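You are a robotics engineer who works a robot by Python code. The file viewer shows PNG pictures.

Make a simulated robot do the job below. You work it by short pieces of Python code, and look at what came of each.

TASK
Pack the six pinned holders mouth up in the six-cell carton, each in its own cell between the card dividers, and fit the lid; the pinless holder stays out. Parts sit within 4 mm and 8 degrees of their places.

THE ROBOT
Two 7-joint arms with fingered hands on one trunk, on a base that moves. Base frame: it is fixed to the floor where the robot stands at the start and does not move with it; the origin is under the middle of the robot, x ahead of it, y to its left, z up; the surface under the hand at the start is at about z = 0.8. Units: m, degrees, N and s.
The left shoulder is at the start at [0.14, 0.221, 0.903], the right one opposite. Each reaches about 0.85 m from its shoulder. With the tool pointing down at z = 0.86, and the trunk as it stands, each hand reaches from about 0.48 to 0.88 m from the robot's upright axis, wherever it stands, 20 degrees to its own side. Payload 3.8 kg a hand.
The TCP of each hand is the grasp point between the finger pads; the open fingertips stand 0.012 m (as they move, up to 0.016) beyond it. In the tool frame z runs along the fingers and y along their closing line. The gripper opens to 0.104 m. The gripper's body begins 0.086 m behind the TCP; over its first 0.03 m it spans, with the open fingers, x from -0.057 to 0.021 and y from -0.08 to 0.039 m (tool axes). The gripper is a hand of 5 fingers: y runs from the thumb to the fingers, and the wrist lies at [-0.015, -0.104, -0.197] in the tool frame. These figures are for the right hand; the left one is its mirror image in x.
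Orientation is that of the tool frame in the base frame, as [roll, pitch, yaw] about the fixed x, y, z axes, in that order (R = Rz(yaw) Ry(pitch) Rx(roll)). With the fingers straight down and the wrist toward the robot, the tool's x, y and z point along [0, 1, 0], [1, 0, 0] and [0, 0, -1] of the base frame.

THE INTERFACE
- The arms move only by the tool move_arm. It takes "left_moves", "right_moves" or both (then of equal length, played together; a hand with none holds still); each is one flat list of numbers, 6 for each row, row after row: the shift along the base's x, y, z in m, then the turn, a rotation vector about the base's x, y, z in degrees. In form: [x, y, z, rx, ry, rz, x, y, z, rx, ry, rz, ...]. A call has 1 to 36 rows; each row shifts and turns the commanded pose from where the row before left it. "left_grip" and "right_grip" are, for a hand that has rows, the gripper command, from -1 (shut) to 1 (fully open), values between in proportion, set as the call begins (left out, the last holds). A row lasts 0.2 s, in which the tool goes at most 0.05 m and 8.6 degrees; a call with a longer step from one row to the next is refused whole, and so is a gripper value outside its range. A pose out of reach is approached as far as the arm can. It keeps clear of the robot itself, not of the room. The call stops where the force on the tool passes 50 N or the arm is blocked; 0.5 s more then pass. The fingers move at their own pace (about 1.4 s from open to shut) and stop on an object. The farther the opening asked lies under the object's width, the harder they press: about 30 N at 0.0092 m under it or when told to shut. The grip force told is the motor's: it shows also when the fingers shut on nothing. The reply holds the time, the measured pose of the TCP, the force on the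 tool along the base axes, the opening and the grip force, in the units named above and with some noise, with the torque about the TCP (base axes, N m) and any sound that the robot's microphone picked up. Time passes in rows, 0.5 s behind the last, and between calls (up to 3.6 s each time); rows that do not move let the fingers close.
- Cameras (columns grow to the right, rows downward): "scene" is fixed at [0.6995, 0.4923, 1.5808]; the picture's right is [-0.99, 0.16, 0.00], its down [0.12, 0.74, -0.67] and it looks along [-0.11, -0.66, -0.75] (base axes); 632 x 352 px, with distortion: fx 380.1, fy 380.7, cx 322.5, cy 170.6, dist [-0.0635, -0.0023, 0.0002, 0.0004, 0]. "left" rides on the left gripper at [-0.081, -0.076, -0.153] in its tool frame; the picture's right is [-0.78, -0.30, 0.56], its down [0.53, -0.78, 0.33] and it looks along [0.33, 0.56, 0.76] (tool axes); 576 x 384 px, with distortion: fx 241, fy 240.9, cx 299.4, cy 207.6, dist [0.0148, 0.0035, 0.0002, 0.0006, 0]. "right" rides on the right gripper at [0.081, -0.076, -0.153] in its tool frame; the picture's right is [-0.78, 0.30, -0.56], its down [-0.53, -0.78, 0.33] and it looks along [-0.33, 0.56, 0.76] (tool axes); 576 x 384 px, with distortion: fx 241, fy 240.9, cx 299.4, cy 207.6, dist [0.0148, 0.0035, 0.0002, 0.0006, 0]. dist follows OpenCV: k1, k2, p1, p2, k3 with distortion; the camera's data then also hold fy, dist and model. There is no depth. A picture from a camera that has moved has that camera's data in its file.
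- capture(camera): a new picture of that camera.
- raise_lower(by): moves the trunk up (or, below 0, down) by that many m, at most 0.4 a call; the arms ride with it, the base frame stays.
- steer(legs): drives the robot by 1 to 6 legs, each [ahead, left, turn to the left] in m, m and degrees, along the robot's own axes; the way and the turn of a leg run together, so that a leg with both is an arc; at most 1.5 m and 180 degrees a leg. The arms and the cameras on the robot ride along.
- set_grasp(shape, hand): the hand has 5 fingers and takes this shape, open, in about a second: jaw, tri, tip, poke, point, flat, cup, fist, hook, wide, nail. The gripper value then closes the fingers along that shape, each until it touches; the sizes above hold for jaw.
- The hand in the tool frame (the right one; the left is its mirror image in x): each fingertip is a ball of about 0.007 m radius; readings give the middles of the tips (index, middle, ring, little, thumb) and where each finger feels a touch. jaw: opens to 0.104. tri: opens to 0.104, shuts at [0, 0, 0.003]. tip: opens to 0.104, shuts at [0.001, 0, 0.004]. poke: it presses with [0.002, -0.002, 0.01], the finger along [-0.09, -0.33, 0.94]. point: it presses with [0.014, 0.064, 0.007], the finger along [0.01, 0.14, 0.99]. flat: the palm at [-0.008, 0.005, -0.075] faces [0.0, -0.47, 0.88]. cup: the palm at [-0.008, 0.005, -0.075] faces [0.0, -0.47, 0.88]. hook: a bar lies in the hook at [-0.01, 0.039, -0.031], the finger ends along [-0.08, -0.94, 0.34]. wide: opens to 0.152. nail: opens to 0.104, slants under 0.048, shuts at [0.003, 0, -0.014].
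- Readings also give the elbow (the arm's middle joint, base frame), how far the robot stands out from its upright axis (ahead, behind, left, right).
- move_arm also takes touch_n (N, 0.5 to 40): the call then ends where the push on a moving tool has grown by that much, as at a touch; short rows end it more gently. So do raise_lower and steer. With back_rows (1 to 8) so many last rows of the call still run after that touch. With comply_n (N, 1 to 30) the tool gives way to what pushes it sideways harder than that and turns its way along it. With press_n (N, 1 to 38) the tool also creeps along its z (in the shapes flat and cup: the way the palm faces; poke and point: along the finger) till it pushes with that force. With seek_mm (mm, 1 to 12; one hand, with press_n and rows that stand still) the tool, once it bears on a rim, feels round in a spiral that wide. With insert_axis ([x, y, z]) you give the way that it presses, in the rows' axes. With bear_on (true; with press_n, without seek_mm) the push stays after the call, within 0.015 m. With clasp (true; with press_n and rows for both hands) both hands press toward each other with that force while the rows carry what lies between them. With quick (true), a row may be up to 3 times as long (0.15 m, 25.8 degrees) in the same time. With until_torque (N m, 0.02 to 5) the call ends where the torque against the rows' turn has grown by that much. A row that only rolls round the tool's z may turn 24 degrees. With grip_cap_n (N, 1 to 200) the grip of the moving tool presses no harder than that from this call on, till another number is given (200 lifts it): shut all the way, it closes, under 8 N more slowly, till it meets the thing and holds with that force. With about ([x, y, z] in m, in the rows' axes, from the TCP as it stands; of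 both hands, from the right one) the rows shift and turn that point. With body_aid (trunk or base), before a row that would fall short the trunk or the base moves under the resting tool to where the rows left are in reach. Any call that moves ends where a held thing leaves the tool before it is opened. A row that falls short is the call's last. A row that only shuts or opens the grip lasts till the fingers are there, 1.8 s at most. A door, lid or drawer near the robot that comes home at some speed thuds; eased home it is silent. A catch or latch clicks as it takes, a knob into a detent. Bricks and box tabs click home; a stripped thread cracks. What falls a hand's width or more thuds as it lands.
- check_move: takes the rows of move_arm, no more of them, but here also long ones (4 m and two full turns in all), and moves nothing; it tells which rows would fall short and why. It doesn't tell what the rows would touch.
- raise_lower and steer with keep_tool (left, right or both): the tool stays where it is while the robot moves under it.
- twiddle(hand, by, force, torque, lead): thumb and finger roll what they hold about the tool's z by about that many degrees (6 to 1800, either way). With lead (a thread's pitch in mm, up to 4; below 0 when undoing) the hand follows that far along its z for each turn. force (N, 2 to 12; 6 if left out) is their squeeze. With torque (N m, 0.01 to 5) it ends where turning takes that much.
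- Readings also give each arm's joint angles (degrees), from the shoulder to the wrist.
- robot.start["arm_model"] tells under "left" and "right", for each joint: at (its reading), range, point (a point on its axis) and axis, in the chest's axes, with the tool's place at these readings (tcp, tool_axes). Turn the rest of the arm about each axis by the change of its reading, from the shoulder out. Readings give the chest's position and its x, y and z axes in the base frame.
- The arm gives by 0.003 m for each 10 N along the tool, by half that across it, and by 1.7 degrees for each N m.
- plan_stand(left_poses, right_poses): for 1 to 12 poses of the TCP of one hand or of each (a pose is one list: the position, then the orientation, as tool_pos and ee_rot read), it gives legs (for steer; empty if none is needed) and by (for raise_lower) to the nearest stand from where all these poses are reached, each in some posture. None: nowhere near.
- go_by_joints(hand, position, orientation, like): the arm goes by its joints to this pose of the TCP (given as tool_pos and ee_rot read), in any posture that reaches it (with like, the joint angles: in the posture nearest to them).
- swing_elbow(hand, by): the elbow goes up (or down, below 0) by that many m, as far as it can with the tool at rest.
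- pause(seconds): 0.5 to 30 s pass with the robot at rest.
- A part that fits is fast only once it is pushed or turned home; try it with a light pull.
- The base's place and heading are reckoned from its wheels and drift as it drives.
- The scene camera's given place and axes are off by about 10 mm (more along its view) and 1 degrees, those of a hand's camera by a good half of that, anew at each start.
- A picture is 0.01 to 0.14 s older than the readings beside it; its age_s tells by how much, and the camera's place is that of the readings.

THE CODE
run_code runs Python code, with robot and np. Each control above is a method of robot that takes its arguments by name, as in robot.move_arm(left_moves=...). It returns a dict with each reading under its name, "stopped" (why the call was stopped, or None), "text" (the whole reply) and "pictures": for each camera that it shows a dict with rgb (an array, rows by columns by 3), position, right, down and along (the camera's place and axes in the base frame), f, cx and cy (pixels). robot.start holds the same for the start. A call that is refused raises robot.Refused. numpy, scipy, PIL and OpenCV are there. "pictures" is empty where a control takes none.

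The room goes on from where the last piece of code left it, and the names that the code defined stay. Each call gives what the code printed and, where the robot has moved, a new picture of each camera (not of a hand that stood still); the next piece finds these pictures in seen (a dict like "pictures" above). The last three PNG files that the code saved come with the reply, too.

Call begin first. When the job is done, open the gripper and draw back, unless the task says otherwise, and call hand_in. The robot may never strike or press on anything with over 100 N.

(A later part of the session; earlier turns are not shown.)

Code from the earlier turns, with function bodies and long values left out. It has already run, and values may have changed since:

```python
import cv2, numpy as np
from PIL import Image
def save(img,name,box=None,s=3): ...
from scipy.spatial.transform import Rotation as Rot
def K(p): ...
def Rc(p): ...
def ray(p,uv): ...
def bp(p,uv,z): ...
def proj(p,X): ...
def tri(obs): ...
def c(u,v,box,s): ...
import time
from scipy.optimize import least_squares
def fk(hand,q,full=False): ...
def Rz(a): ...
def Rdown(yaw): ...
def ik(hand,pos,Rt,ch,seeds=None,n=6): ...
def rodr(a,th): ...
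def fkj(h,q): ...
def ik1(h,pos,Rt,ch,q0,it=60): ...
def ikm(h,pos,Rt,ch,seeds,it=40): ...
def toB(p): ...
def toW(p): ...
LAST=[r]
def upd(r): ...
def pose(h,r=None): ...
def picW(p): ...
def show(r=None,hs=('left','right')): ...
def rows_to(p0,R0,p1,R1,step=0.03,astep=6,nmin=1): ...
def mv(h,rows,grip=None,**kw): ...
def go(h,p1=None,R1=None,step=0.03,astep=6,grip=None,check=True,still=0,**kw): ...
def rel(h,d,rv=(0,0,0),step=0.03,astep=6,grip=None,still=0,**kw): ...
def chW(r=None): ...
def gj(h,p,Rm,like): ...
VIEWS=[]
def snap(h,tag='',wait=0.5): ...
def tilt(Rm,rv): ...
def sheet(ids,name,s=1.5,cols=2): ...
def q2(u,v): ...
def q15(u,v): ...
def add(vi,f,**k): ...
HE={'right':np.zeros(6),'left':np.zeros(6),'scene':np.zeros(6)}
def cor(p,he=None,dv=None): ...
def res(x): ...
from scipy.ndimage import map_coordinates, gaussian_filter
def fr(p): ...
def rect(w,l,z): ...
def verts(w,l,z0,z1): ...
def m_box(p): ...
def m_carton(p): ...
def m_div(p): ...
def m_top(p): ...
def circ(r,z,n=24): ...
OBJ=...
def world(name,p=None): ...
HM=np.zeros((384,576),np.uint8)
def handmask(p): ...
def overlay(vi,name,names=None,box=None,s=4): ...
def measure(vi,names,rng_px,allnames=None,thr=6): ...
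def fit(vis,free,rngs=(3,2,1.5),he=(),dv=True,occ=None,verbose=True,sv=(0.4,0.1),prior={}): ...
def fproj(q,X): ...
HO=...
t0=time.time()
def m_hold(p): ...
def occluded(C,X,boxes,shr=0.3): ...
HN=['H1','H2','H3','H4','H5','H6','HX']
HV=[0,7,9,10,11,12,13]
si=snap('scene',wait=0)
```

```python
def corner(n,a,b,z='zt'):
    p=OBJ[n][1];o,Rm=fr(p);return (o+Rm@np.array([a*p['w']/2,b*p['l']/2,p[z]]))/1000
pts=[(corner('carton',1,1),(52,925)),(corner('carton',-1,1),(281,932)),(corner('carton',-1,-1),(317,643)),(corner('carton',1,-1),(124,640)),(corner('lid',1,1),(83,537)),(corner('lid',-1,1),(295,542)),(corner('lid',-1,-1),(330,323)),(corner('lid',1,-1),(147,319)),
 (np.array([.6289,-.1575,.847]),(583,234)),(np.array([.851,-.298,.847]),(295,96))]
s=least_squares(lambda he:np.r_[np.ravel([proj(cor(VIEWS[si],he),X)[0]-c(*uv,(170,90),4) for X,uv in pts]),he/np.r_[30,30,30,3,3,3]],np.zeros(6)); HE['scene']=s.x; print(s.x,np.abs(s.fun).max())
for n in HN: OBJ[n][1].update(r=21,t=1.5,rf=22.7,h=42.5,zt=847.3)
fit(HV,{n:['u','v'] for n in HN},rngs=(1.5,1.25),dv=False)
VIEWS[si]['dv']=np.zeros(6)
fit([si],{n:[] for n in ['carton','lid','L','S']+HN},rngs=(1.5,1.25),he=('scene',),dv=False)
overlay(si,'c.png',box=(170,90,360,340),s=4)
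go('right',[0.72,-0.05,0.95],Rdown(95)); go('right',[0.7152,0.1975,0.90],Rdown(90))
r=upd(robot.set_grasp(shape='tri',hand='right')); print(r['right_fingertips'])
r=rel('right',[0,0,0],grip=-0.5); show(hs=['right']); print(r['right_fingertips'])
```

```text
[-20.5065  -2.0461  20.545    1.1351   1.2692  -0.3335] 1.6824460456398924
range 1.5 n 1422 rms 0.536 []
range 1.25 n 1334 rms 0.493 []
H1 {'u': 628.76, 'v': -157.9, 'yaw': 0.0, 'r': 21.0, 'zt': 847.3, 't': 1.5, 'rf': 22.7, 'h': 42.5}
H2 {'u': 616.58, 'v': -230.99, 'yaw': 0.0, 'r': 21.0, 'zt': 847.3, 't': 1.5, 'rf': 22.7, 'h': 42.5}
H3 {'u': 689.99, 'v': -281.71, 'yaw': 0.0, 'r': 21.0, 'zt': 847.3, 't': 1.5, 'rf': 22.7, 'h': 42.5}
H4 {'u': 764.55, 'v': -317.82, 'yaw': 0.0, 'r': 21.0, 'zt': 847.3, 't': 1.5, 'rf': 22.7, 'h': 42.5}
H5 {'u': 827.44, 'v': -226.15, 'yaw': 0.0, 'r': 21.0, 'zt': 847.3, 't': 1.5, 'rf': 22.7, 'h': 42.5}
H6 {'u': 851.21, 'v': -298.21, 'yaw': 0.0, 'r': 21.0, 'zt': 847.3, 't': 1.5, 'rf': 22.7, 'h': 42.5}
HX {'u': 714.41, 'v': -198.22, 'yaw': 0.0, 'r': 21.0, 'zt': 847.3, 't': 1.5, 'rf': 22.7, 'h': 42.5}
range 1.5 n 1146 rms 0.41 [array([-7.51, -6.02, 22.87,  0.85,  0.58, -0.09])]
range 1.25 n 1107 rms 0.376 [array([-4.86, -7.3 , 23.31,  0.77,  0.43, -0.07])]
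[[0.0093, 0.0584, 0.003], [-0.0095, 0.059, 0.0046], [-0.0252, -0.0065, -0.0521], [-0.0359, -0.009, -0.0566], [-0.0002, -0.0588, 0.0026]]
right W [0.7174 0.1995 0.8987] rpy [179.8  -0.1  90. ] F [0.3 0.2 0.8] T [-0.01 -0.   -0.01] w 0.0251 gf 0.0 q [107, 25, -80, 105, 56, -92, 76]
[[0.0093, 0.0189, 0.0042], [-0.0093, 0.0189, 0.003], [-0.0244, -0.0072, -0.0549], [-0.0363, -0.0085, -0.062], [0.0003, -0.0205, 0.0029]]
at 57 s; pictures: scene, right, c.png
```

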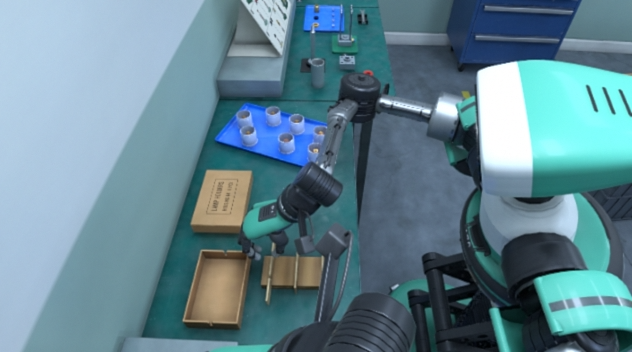

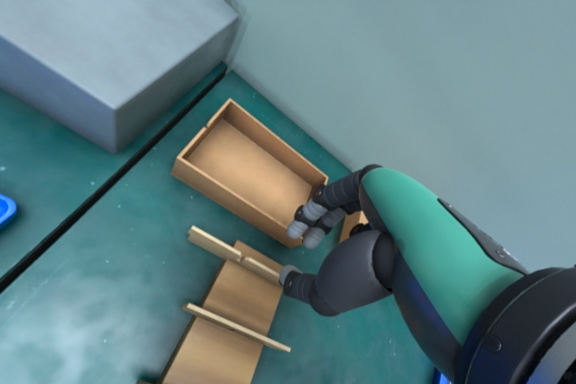

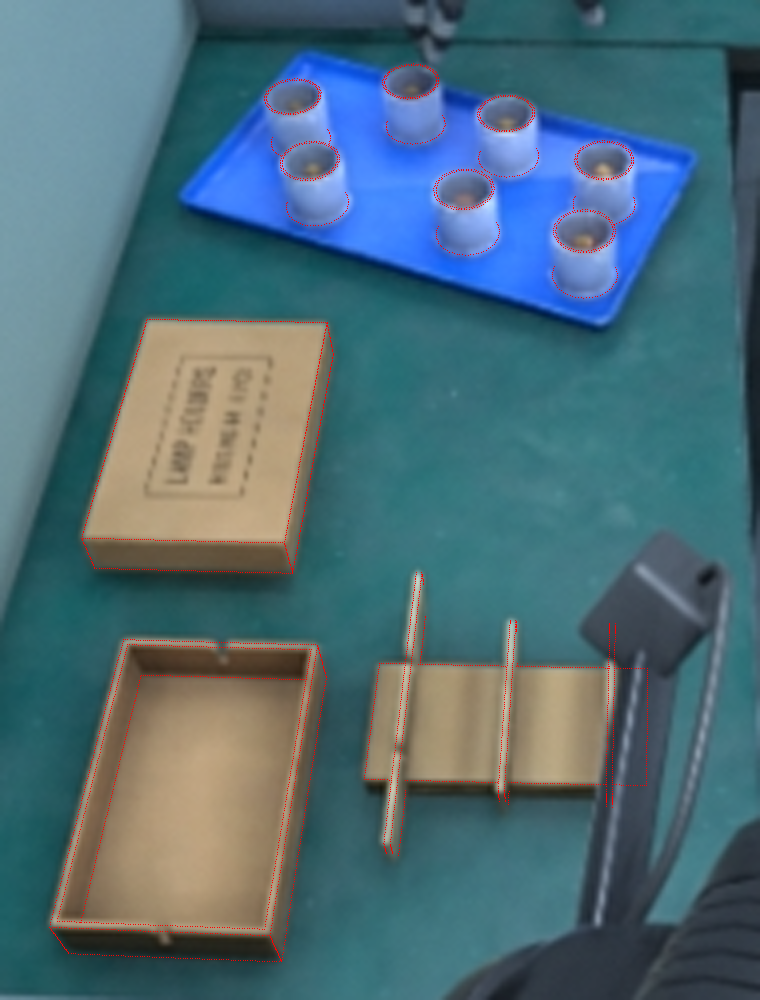

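```python
def mpose(h,n=3):
    ps=[];Rs=[];Fs=[]
    for i in range(n):
        r=upd(robot.pause(seconds=0.5));p,Rm=pose(h,r);ps.append(p);Rs.append(Rm);Fs.append(np.r_[toW(r[h+'_contact_force']),toW(r[h+'_torque'])])
    mpose.F=np.mean(Fs,0)
    return np.mean(ps,0),Rot.from_matrix(Rs).mean().as_matrix()
def fine(h,p1,R1,it=2,n=3,tol=(0.0003,0.12),pr=True):
    for k in range(it+1):
        p0,R0=mpose(h,n); e=np.array(p1)-p0; a=Rot.from_matrix(R1@R0.T).as_rotvec(degrees=True)
        if k==it or (np.linalg.norm(e)<tol[0] and np.linalg.norm(a)<tol[1]): break
        r=mv(h,rows_to(p0,R0,p1,R1,0.01,3))
        if r['stopped']: print('STOP',r['stopped']);break
    if pr: print('fine',h,p0*1000,'err mm',(e*1000).round(2),'deg',a.round(2),'F',mpose.F.round(2))
    return p0,R0
def snapm(h,tag='',n=3,mask=None):
    # picture whose camera place comes from the mean of several readings
    pm,Rm=mpose(h,n)
    r=robot.capture(camera=h); p=picW(r['pictures'][h]); p['hand']=h;p['tag']=tag
    off,Rcam=CAMT[h]; p['position']=pm+Rm@off; p['right'],p['down'],p['along']=(Rm@Rcam).T; p['tool']=(pm,Rm); p['tips']=LAST[0][h+'_fingertips']
    if mask is not None: p['mask']=mask
    VIEWS.append(p); return len(VIEWS)-1
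CAMT={}
for h in ['left','right']:
    p=picW(robot.start['pictures'][h]);pm,Rm=pose(h,robot.start);CAMT[h]=(Rm.T@(p['position']-pm),Rm.T@Rc(p)); print(h,CAMT[h])
print([ (VIEWS[i]['tool'][1].T@(VIEWS[i]['position']-VIEWS[i]['tool'][0])).round(4) for i in range(4)])
print(np.array([VIEWS[i]['dv'] for i in range(14)]).round(2))
Rg=Rdown(90-0.15)
fine('right',[0.7156,0.195,0.87],Rg)
r=rel('right',[0,0,-0.036],step=0.006,touch_n=4); show(hs=['right'])
fine('right',[0.7156,0.195,0.834],Rg)
i=snapm('right'); overlay(i,'a.png',box=(100,100,400,384),s=3)
```

```text
left (array([-0.0818, -0.0758, -0.152 ]), array([[-0.7769,  0.5338,  0.334 ],
       [-0.2959, -0.7777,  0.5546],
       [ 0.5558,  0.3321,  0.7621]]))
right (array([ 0.0799, -0.0752, -0.1519]), array([[-0.7763, -0.5346, -0.3339],
       [ 0.2974, -0.7778,  0.5537],
       [-0.5557,  0.3305,  0.7628]]))
[array([ 0.0797, -0.0759, -0.1508]), array([ 0.0796, -0.0773, -0.1529]), array([ 0.0818, -0.0756, -0.153 ]), array([ 0.0805, -0.0769, -0.1516])]
[[-0.36 -0.44 -0.16  0.09 -0.18  0.06]
 [-0.01 -0.23  0.93  0.02  0.04 -0.01]
 [ 0.07  0.4   0.54 -0.02 -0.01  0.01]
 [-0.08 -0.13  0.24  0.11 -0.02 -0.03]
 [ 0.5  -0.22 -0.57  0.01  0.07  0.03]
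 [-0.22  0.25 -0.82 -0.11 -0.07  0.01]
 [-0.25 -0.17 -0.4  -0.   -0.03  0.03]
 [ 0.07  0.61  0.03 -0.09  0.04 -0.1 ]
 [-0.06 -0.19  0.15 -0.06 -0.02 -0.05]
 [ 0.22 -0.47  0.44  0.07  0.13  0.02]
 [-0.26  0.31 -0.22 -0.05 -0.11 -0.1 ]
 [ 0.22  0.24 -0.15  0.    0.08  0.09]
 [ 0.   -0.    0.    0.   -0.   -0.  ]
 [ 0.18  0.04 -0.01  0.02  0.08  0.04]]
fine right [716.3078 194.7308 871.1667] err mm [-0.71  0.27 -1.17] deg [ 0.07 -0.1   0.05] F [-0.04 -0.18  0.4   0.03 -0.01 -0.  ]
right W [0.7171 0.1953 0.8343] rpy [-179.9    0.    89.8] F [-0.   0.8 -0.5] T [-0.02 -0.02  0.03] w 0.0258 gf 0.1 q [102, 26, -85, 106, 50, -87, 79]
fine right [715.7845 195.1763 833.7667] err mm [-0.18 -0.18  0.23] deg [ 0.03 -0.1   0.05] F [-0.55  0.41  0.   -0.01  0.01  0.01]
at 73 s; pictures: scene, right, a.png
```

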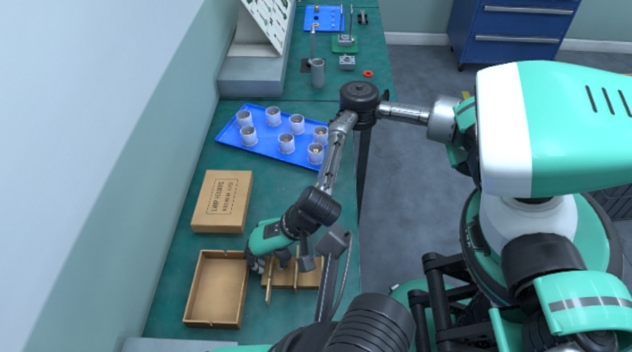

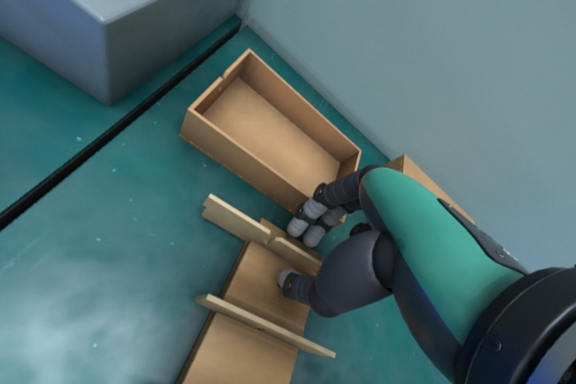

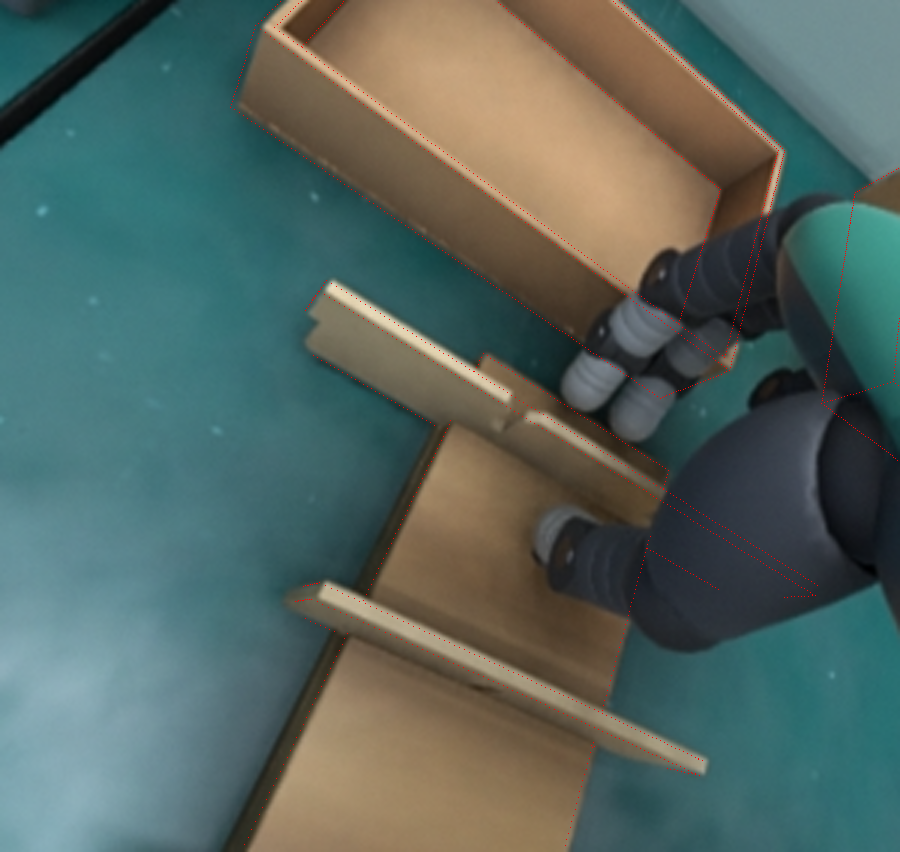

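```python
offs=[];Rs=[]
pm,Rm=mpose('right',12)
for k in range(16):
    p=picW(robot.capture(camera='right')['pictures']['right']); offs.append(Rm.T@(p['position']-pm)); Rs.append(Rm.T@Rc(p))
print(np.mean(offs,0),np.std(offs,0)); print(np.mean([VIEWS[i]['tool'][1].T@(VIEWS[i]['position']-VIEWS[i]['tool'][0]) for i in range(14)],0))
Rmean=Rot.from_matrix(Rs+[VIEWS[i]['tool'][1].T@Rc(VIEWS[i]) for i in range(14)]).mean().as_matrix(); print(Rmean)
off=(np.mean(offs,0)+np.mean([VIEWS[i]['tool'][1].T@(VIEWS[i]['position']-VIEWS[i]['tool'][0]) for i in range(14)],0)+np.array([.081,-.076,-.153]))/3
CAMT['right']=(off,Rmean)
Mx=np.diag([-1.,1,1]); CAMT['left']=(Mx@off,Mx@Rmean@Mx); print(CAMT)
r=rel('right',[0,0,0],grip=-1,grip_cap_n=15,still=2); show(hs=['right']); print(r['text'])
G0=mpose('right',5); print(G0[0],mpose.F)
```

```text
[ 0.0811 -0.0755 -0.1512] [0. 0. 0.]
[ 0.0804 -0.0763 -0.1518]
[[-0.7761 -0.5344 -0.3348]
 [ 0.2955 -0.7771  0.5557]
 [-0.5571  0.3323  0.761 ]]
{'left': (array([-0.0808, -0.076 , -0.152 ]), array([[-0.7761,  0.5344,  0.3348],
       [-0.2955, -0.7771,  0.5557],
       [ 0.5571,  0.3323,  0.761 ]])), 'right': (array([ 0.0808, -0.076 , -0.152 ]), array([[-0.7761, -0.5344, -0.3348],
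       [ 0.2955, -0.7771,  0.5557],
       [-0.5571,  0.3323,  0.761 ]]))}
right W [0.7158 0.1951 0.8338] rpy [180.    0.   89.8] F [ 0.2 -0.4  1.1] T [ 0.    0.   -0.01] w 0.0007 gf 14.9 q [102, 26, -85, 107, 50, -87, 80]
  >> right_touch: [[0.0088, 0.0014, 0.0044], [-0.0094, 0.0008, 0.0029], -, -, [0.0011, -0.0021, 0.0026]]
clock: 80.7
left_tool_pos: [0.759, 0.3685, 1.1201]
left_ee_rot: [179.9, 0.0, 79.4]
left_contact_force: [-0.5, 0.2, 0.0]
left_mean force: [0.13, -0.03, 0.02]
left_torque: [0.02, 0.02, -0.02]
left_grip_width: 0.1035
left_gripper_force: 0.1
left_shape: jaw
left_fingertips: [[-0.006, 0.0578, 0.0029], [0.0107, 0.0583, 0.0035], [0.0284, 0.0603, 0.0005], [0.0422, 0.0569, -0.0191], [0.0005, -0.0596, 0.0015]]
left_joint angles: [122.0, 64.6, -57.9, 100.2, 83.0, -103.7, 32.2]
left_elbow: [0.5038, 0.5812, 1.0875]
right_tool_pos: [0.7394, 0.0614, 0.8338]
right_ee_rot: [-180.0, 0.0, 79.3]
right_contact_force: [0.1, -0.4, 1.1]
right_mean force: [0.02, 0.05, 0.15]
right_torque: [0.0, 0.0, -0.01]
right_grip_width: 0.0007
right_gripper_force: 14.9
right_shape: tri
right_fingertips: [[0.0087, 0.0056, 0.0039], [-0.0084, 0.0058, 0.0031], [-0.0258, -0.0068, -0.0593], [-0.0355, -0.0083, -0.0662], [0.0005, -0.0075, 0.0021]]
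right_touch: [[0.0088, 0.0014, 0.0044], [-0.0094, 0.0008, 0.0029], -, -, [0.0011, -0.0021, 0.0026]]
right_joint angles: [101.8, 26.4, -85.2, 106.6, 50.4, -87.1, 79.7]
right_elbow: [0.4895, -0.2295, 1.0125]
right joints allow a turn about the tool's z of: [130.0, -170.0]
trunk travel left (down, up): [-0.125, 0.331]
robot x, y, heading: [0.1943, 0.1548, -10.3]
stands out: [0.603, 0.37, 0.548, 0.382]
chest position: [0.2436, 0.1478, 1.0418]
chest axes: [[0.9424, -0.177, -0.2837], [0.1846, 0.9828, -0.0001], [0.2789, -0.0523, 0.9589]]
[0.7159 0.1952 0.8337] [ 0.5243  0.4633 -0.32   -0.0111 -0.0061 -0.012 ]
at 83 s; pictures: scene, right
```

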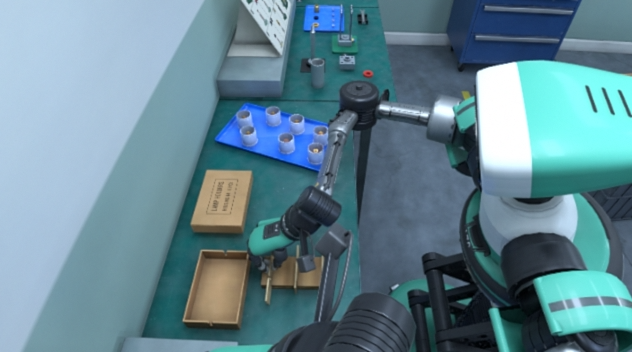

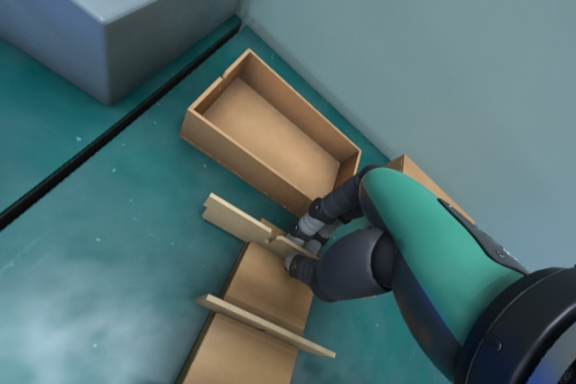

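```python
CAMT['right']=(np.array([0.0806,-0.076,-0.1518]),CAMT['right'][1]); CAMT['left']=(Mx@CAMT['right'][0],CAMT['left'][1])
HMT=np.zeros((384,576),np.uint8)
cv2.fillPoly(HMT,[np.array([(283,232),(305,200),(330,172),(380,158),(445,192),(530,262),(576,262),(576,384),(450,384),(395,300),(325,312),(278,285),(278,255)])],1)
i0=snapm('right',mask=HMT)
r=rel('right',[0,0,0.02],step=0.005,touch_n=6); show(hs=['right'])
if not r['stopped']:
    r=rel('right',[0,0,0.03],step=0.01); show(hs=['right'])
i1=snapm('right',mask=HMT)
box=(180,170,350,300)
def crop(i,box,s): 
    x0,y0,x1,y1=box; return cv2.resize(np.ascontiguousarray(VIEWS[i]['rgb'][y0:y1,x0:x1]),None,fx=s,fy=s,interpolation=cv2.INTER_CUBIC)
Image.fromarray(np.hstack([crop(i0,box,5),crop(i1,box,5)])).save('a.png'); print(i0,i1)
```

```text
right W [0.7156 0.1954 0.8534] rpy [180.    0.   89.8] F [-1.   1.1  0.9] T [-0.01  0.01 -0.02] w 0.0005 gf 14.9 q [103, 26, -83, 106, 52, -89, 79]
  >> right_touch: [[0.0076, 0.0011, 0.0041], [-0.0092, 0.0009, 0.0027], -, -, [0.0007, -0.0018, 0.0031]]
right W [0.7152 0.1954 0.8819] rpy [-179.9    0.1   89.8] F [-0.4  1.  -0.4] T [-0.01 -0.    0.03] w 0.0005 gf 14.9 q [105, 26, -81, 106, 55, -91, 77]
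  >> right_touch: [[0.0084, 0.001, 0.0037], [-0.0091, 0.0008, 0.0023], -, -, [-0.0003, -0.0015, 0.0027]]
16 17
at 88 s; pictures: scene, right, a.png
```

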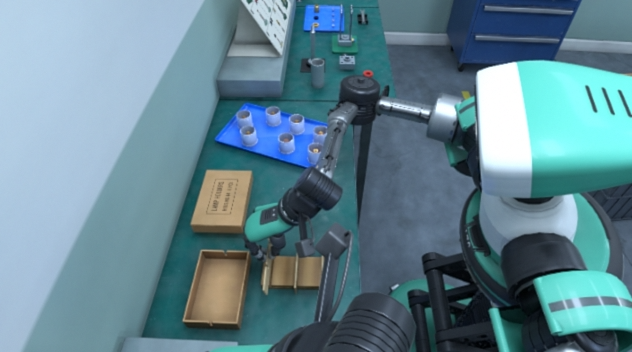

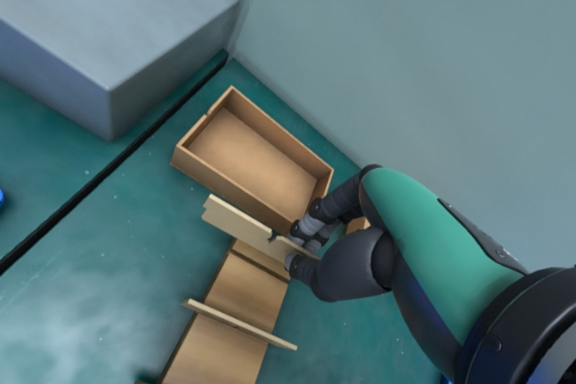

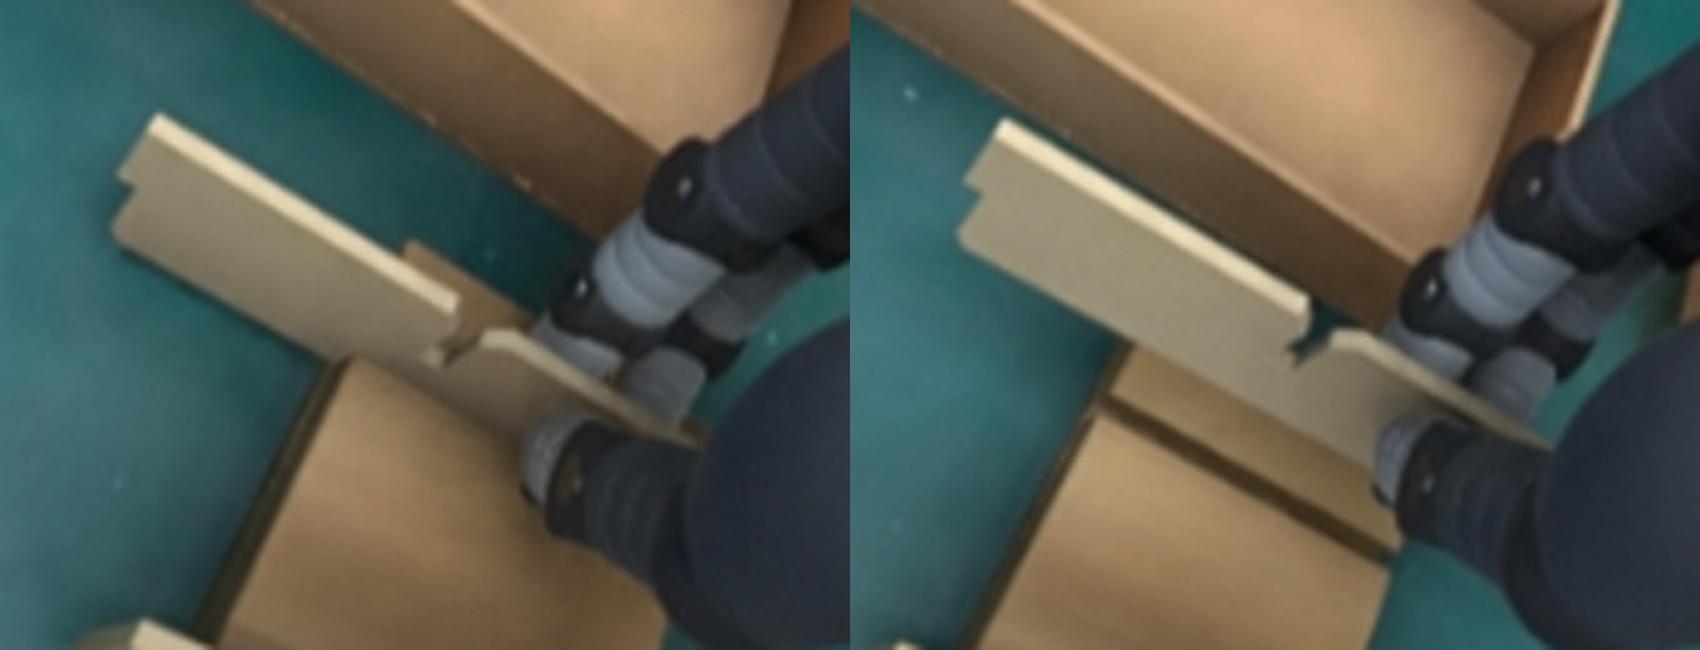

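```python
def rectify(vi,o,ax,ay,rx,ry,ppm=6,grid=10):
    q=cor(VIEWS[vi]); a=np.arange(rx[0],rx[1],1/ppm); b=np.arange(ry[0],ry[1],1/ppm)
    A,B_=np.meshgrid(a,b); X=(np.array(o,float)+A[...,None]*np.array(ax,float)+B_[...,None]*np.array(ay,float))/1000
    uv=fproj(q,X.reshape(-1,3)).reshape(A.shape+(2,)).astype(np.float32)
    im=cv2.remap(VIEWS[vi]['rgb'],uv[...,0],uv[...,1],cv2.INTER_CUBIC)
    if grid:
        for x in np.arange(np.ceil(rx[0]/grid)*grid,rx[1],grid):
            for y in np.arange(np.ceil(ry[0]/grid)*grid,ry[1],grid):
                cv2.circle(im,(int(round((x-rx[0])*ppm)),int(round((y-ry[0])*ppm))),2 if x==0 or y==0 else 1,(255,0,0) if x==0 or y==0 else (0,0,255),-1)
    return im
ims=[rectify(6,[713.6,195.03,840.7],[0,-1,0],[0,0,-1],(-90,90),(-8,42),8,5),rectify(16,[713.6,195.03,840.7],[0,-1,0],[0,0,-1],(-90,90),(-8,42),8,5),rectify(6,[658.6,195.19,840.7],[0,-1,0],[0,0,-1],(-90,90),(-8,42),8,5)]
Image.fromarray(np.vstack(ims)).save('a.png')
ims=[rectify(v,[821.9,240+77.2,835.5],[1,0,0],[0,0,-1],(-60,60),(-8,40),6,5) for v in (0,8)]; ims2=[rectify(v,[821.2,240-80.3,835.5],[1,0,0],[0,0,-1],(-60,60),(-8,40),6,5) for v in (9,8)]
Image.fromarray(np.vstack([np.hstack(ims),np.hstack(ims2)])).save('b.png')
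```

```text
at 88 s; pictures: a.png, b.png
```

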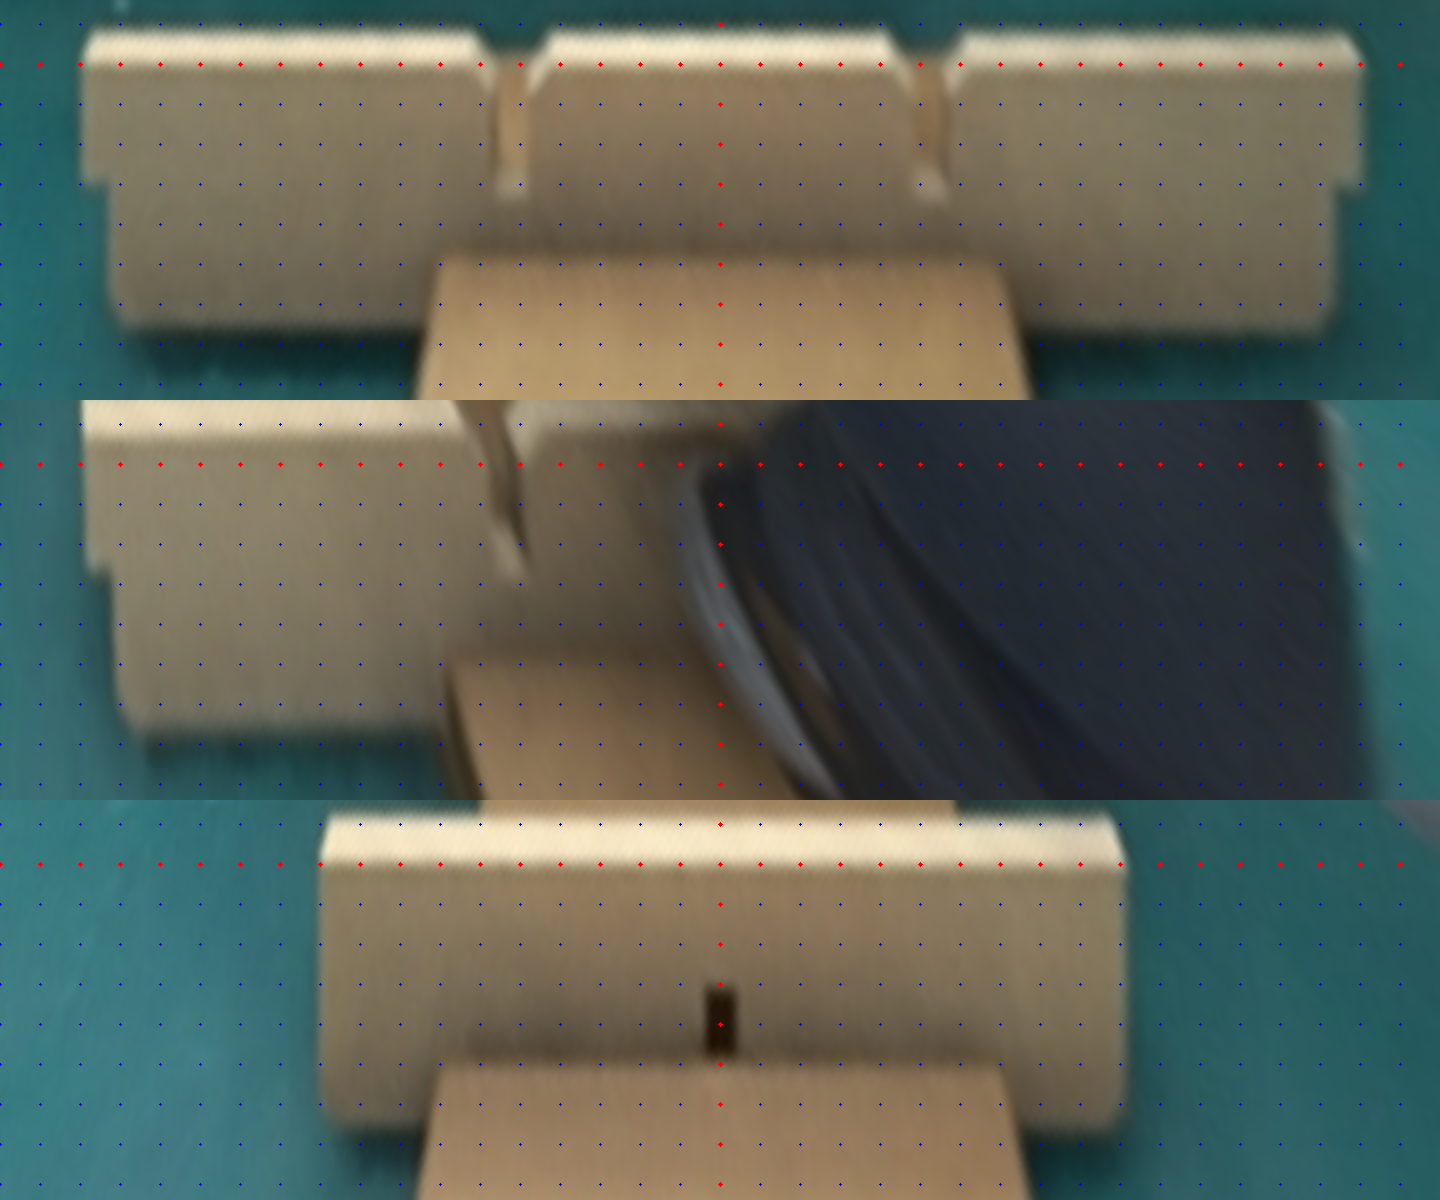

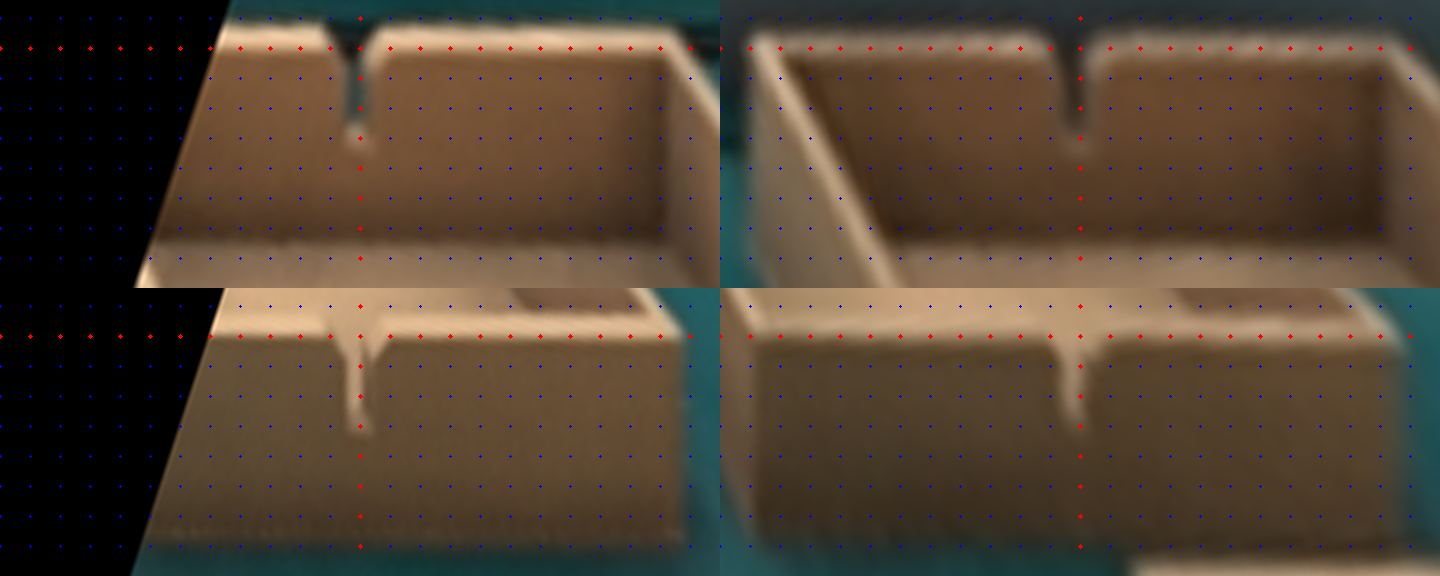

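```python
def outline_edges(pts,w,zt):
    E=[]
    for (y0,d0),(y1,d1) in zip(pts,pts[1:]+pts[:1]):
        if np.hypot(y1-y0,d1-d0)<6: continue
        for a in(-1,1): E.append(((a*w/2,y0,zt-d0),(a*w/2,y1,zt-d1)))
    return E
def m_long(p):
    w,zt,h=p['w'],p['zt'],p['h']
    half=[(0,0),(21,0),(24,3),(24,16.7),(28,16.7),(28,3),(31,0),(80,0),(80,15),(76.6,15),(76.6,h-2),(74.6,h),(0,h)]
    pts=half+[(-y,d) for y,d in half[-2:0:-1]]
    E=outline_edges(pts,w,zt)+[((-w/2,a*80,zt),(w/2,a*80,zt)) for a in(-1,1)]
    Bx=[((-w/2,y0,zt-d1),(w/2,y1,zt-d0)) for y0,y1,d0,d1 in [(-76.6,76.6,16.7,h),(-24,24,0,h),(28,76.6,0,h),(-76.6,-28,0,h),(70,80,0,15),(-80,-70,0,15)]]
    return E,Bx
def m_short(p):
    w,zt,h=p['w'],p['zt'],p['h']
    half=[(0,0),(50.2,0),(50.2,h-2),(48.2,h),(5,h),(2,h-3),(2,15.5),(0,15.5)]
    pts=half+[(-y,d) for y,d in half[-2:0:-1]]
    E=outline_edges(pts,w,zt)+[((-w/2,a*50.2,zt),(w/2,a*50.2,zt)) for a in(-1,1)]
    Bx=[((-w/2,y0,zt-d1),(w/2,y1,zt-d0)) for y0,y1,d0,d1 in [(-50.2,50.2,0,15.5),(2,50.2,0,h),(-50.2,-2,0,h)]]
    return E,Bx
def world(name,p=None):
    f,p0=OBJ[name]; p=p or p0; E,Bx=f(p); o,Rm=fr(p)
    if 'tx' in p:
        cz=np.array([0,0,p['zt']]); Rt=Rot.from_rotvec([p['tx'],p['ty'],0],degrees=True).as_matrix()
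        o=o+Rm@(cz-Rt@cz); Rm=Rm@Rt
    return (np.array(E,float)@Rm.T+o)/1000,[(o,Rm,np.array(a,float),np.array(b,float)) for a,b in Bx]
def objT(n):
    p=OBJ[n][1]; return np.array([p['u'],p['v'],p['zt']])/1000, Rz(p['yaw'])@Rot.from_rotvec([p.get('tx',0),p.get('ty',0),0],degrees=True).as_matrix()
def setT(n,t,Rm):
    p=OBJ[n][1]; p['u'],p['v'],p['zt']=np.array(t)*1000
    z=Rm[:,2]; ax=np.cross([0,0,1],z); Rt=Rot.from_rotvec(ax/max(np.linalg.norm(ax),1e-12)*np.arccos(np.clip(z[2],-1,1))).as_matrix()
    Ry=Rt.T@Rm; p['yaw']=np.degrees(np.arctan2(Ry[1,0],Ry[0,0])); rv=Rot.from_matrix(Ry.T@Rm).as_rotvec(degrees=True); p['tx'],p['ty']=rv[:2]
for n,f in [('L',m_long),('S',m_short),('T',m_short)]:
    p=OBJ[n][1]; OBJ[n]=(f,dict(u=p['u'],v=p['v'],yaw=p['yaw'],zt=p['zt'],tx=0.,ty=0.,w=3.1,h=32.8))
ALL=['carton','L','S','T','rack','lid']
fit([1,2,4,5,6,7,8],{n:['u','v','yaw','zt','tx','ty','h'] for n in 'LST'},rngs=(1.25,1.25),dv=False,occ=ALL)
RACKPOSE={n:dict(OBJ[n][1]) for n in 'LST'}
def inhand(n,T): 
    t,Rm=objT(n); return T[1].T@(t-T[0]),T[1].T@Rm
def place(n,T,ih): setT(n,T[0]+T[1]@ih[0],T[1]@ih[1])
ih0=inhand('L',G0)
P6=['u','v','yaw','zt','tx','ty']
for i in (i0,i1):
    place('L',VIEWS[i]['tool'],ih0); print('pred',{k:round(v,2) for k,v in OBJ['L'][1].items()})
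    fit([i],{'carton':[],'S':[],'rack':[]},rngs=(1.5,1.25),occ=ALL); print(VIEWS[i]['dv'].round(2))
    fit([i],{'L':P6},rngs=(2,1.5,1.25),dv=False,occ=ALL,prior={('L','zt'):(OBJ['L'][1]['zt'],0.5),('L','tx'):(0,0.5)})
overlay(i1,'a.png',names=ALL,box=(160,150,360,310),s=6)
```

```text
range 1.25 n 1449 rms 0.204 []
range 1.25 n 1479 rms 0.208 []
L {'u': 715.18, 'v': 195.04, 'yaw': -0.15, 'zt': 840.82, 'tx': 0.01, 'ty': -0.45, 'w': 3.1, 'h': 33.61}
S {'u': 660.16, 'v': 195.19, 'yaw': -0.18, 'zt': 840.87, 'tx': -0.0, 'ty': 0.09, 'w': 3.1, 'h': 32.88}
T {'u': 605.21, 'v': 195.81, 'yaw': -0.14, 'zt': 840.37, 'tx': 0.17, 'ty': 1.2, 'w': 3.1, 'h': 35.38}
pred {'u': np.float64(715.17), 'v': np.float64(195.08), 'yaw': np.float64(-0.15), 'zt': np.float64(840.78), 'tx': np.float64(0.01), 'ty': np.float64(-0.45), 'w': 3.1, 'h': np.float64(33.61)}
range 1.5 n 349 rms 0.179 []
range 1.25 n 366 rms 0.175 []
[-0.25  0.15 -0.12 -0.   -0.05 -0.05]
range 2 n 54 rms 0.252 []
range 1.5 n 55 rms 0.22 []
range 1.25 n 56 rms 0.218 []
L {'u': 717.21, 'v': 194.65, 'yaw': 0.49, 'zt': 840.75, 'tx': -0.17, 'ty': 2.97, 'w': 3.1, 'h': 33.61}
pred {'u': np.float64(714.73), 'v': np.float64(195.3), 'yaw': np.float64(-0.15), 'zt': np.float64(889.21), 'tx': np.float64(-0.03), 'ty': np.float64(-0.35), 'w': 3.1, 'h': np.float64(33.61)}
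range 1.5 n 397 rms 0.323 []
range 1.25 n 354 rms 0.173 []
[ 0.24 -0.45 -0.48  0.15  0.01 -0.01]
range 2 n 40 rms 0.368 []
range 1.5 n 61 rms 0.212 []
range 1.25 n 61 rms 0.213 []
L {'u': 718.28, 'v': 194.9, 'yaw': 1.3, 'zt': 889.25, 'tx': -0.15, 'ty': 3.91, 'w': 3.1, 'h': 33.61}
at 88 s; pictures: a.png
```

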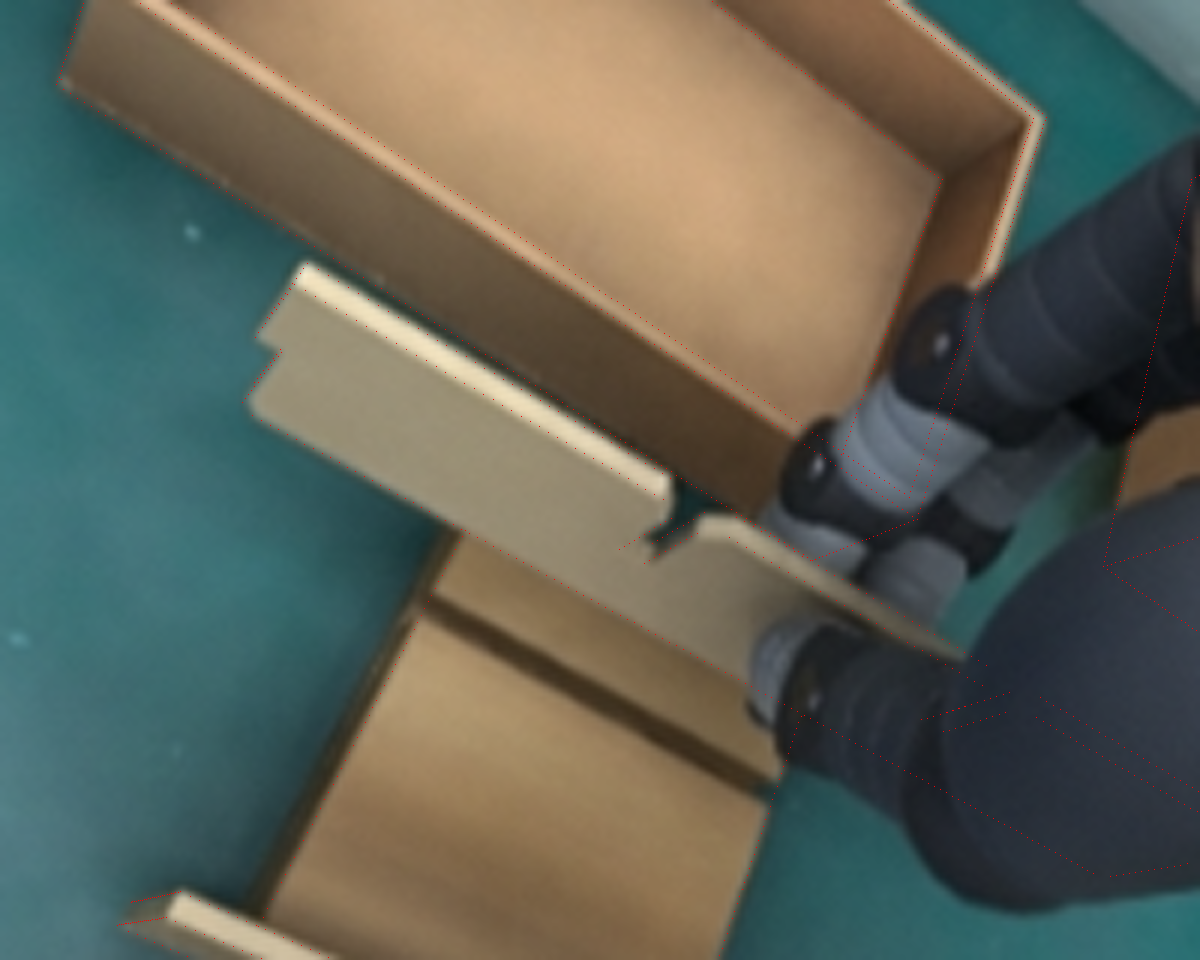

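```python
def drawtips(vi,box,s=8,idx=(0,1,2,4)):
    p=VIEWS[vi];q=cor(p,dv=np.zeros(6));im=crop(vi,box,s)
    for k in idx:
        X=p['tool'][0]+p['tool'][1]@np.array(p['tips'][k]); d=X-q['position'];d/=np.linalg.norm(d);a=np.cross(d,[0,0,1]);a/=np.linalg.norm(a);b=np.cross(d,a)
        th=np.linspace(0,2*np.pi,40)[:,None];uv=(fproj(q,X+0.007*(np.cos(th)*a+np.sin(th)*b))-box[:2]+.5)*s-.5
        for u,v in uv: cv2.circle(im,(int(round(u)),int(round(v))),1,(255,0,0),-1)
    return im
Image.fromarray(np.hstack([drawtips(15,(260,190,350,310)),drawtips(i1,(260,190,350,310))])).save('a.png')
Image.fromarray(np.hstack([drawtips(1,(290,160,380,240)),drawtips(1,(240,290,330,370))])).save('b.png')
```

```text
at 88 s; pictures: a.png, b.png
```

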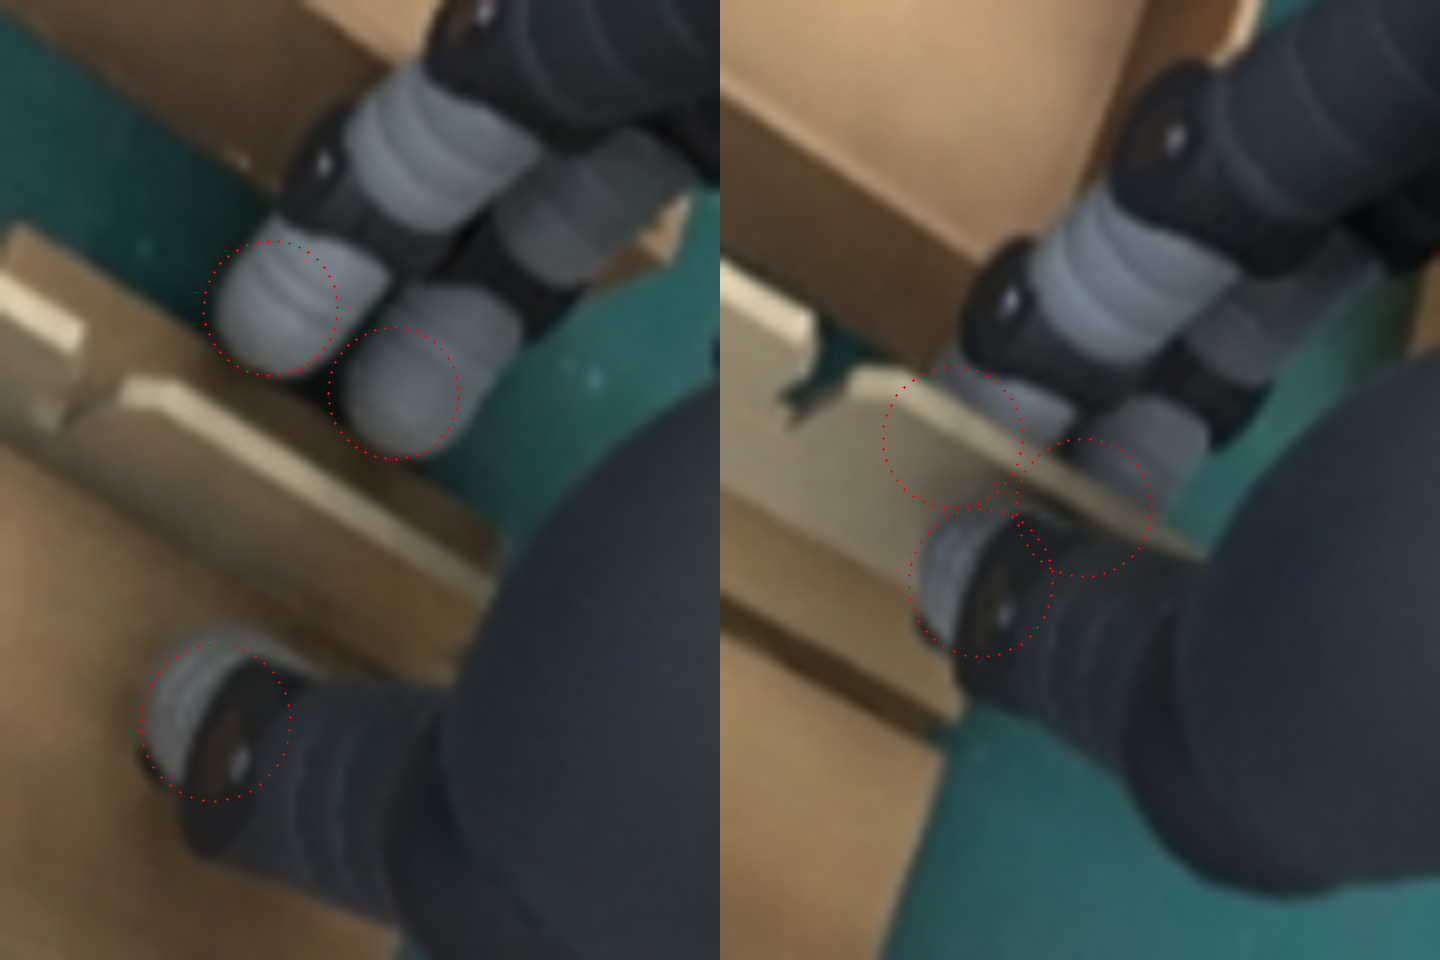

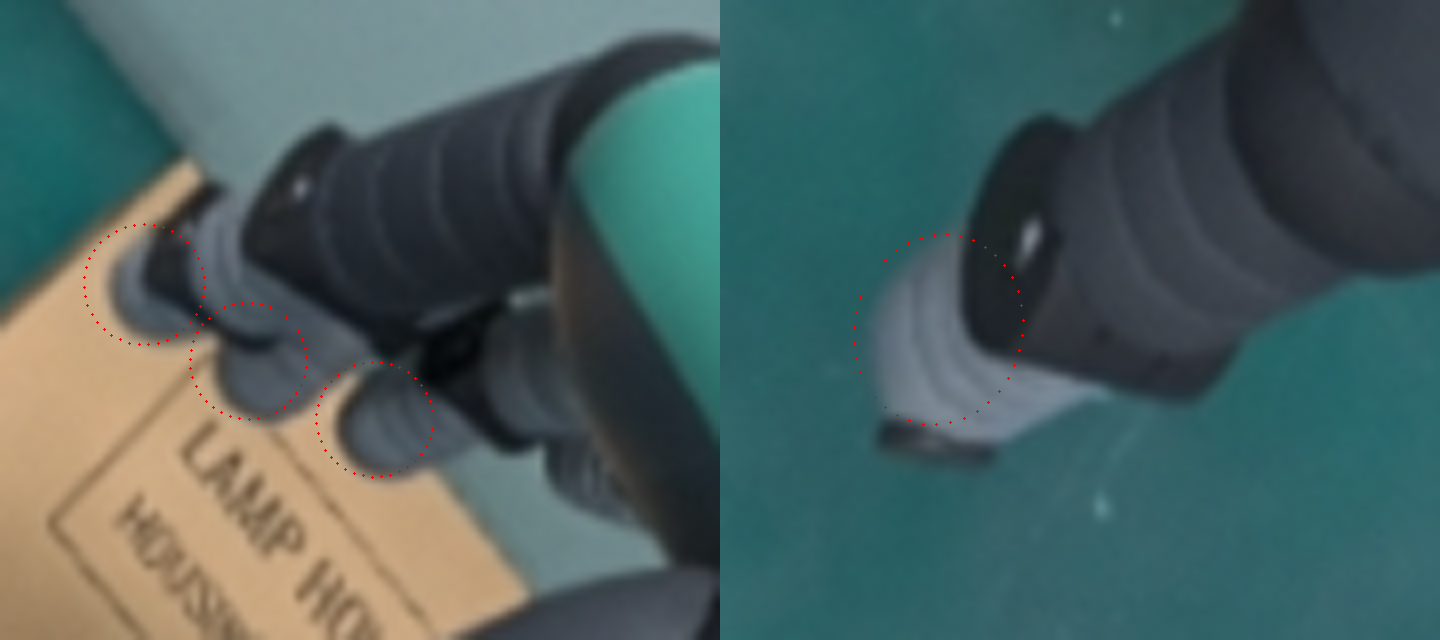

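```python
ihL=inhand('L',VIEWS[i1]['tool'])
go('right',[0.8205,0.240,0.882],Rg,step=0.02); show(hs=['right'])
def Rtool(head,dep,roll=0):
    # tool z toward heading, 'dep' degrees below level; tool y up/forward
    return Rz(head)@Rot.from_euler('y',-(90-dep),degrees=True).as_matrix()@Rdown(90)@Rz(roll)
RLv=Rtool(-40,50); print(RLv)
print(ik1('left',[0.71,0.43,0.94],RLv,chW(),LAST[0]['left_joint angles']))
go('left',[0.68,0.47,1.03],RLv,grip=-0.8); show(); print(toW(LAST[0]['left_elbow']))
```

```text
right W [0.8208 0.2397 0.8835] rpy [-179.9    0.2   89.8] F [-0.9 -0.2 -0.2] T [-0.02 -0.    0.01] w 0.0 gf 15.3 q [107, 9, -82, 72, 55, -81, 64]
  >> heard: thud
[[ 0.6428  0.5868  0.4924]
 [ 0.766  -0.4924 -0.4132]
 [ 0.      0.6428 -0.766 ]]
(np.float64(7.967651209224978e-13), np.float64(21.200159043799815), array([106.1964,  94.5125, -91.011 , 122.7998, 132.5111, -16.5879, -44.602 ]), array([0.2589, 0.7046, 1.0301]))
left W [0.6782 0.4702 1.0307] rpy [139.8   0.3  50.1] F [-0.1 -0.1  0.4] T [-0.    0.02 -0.04] w 0.0088 gf 0.1 q [104, 102, -73, 122, 136, -31, -38]
right W [0.8203 0.2394 0.8838] rpy [179.9   0.1  89.8] F [0.4 0.2 0. ] T [ 0.04 -0.01  0.01] w 0.0 gf 14.6 q [107, 9, -82, 73, 55, -81, 64]
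[0.2167 0.704  1.0426]
at 93 s; pictures: scene, right, left
```

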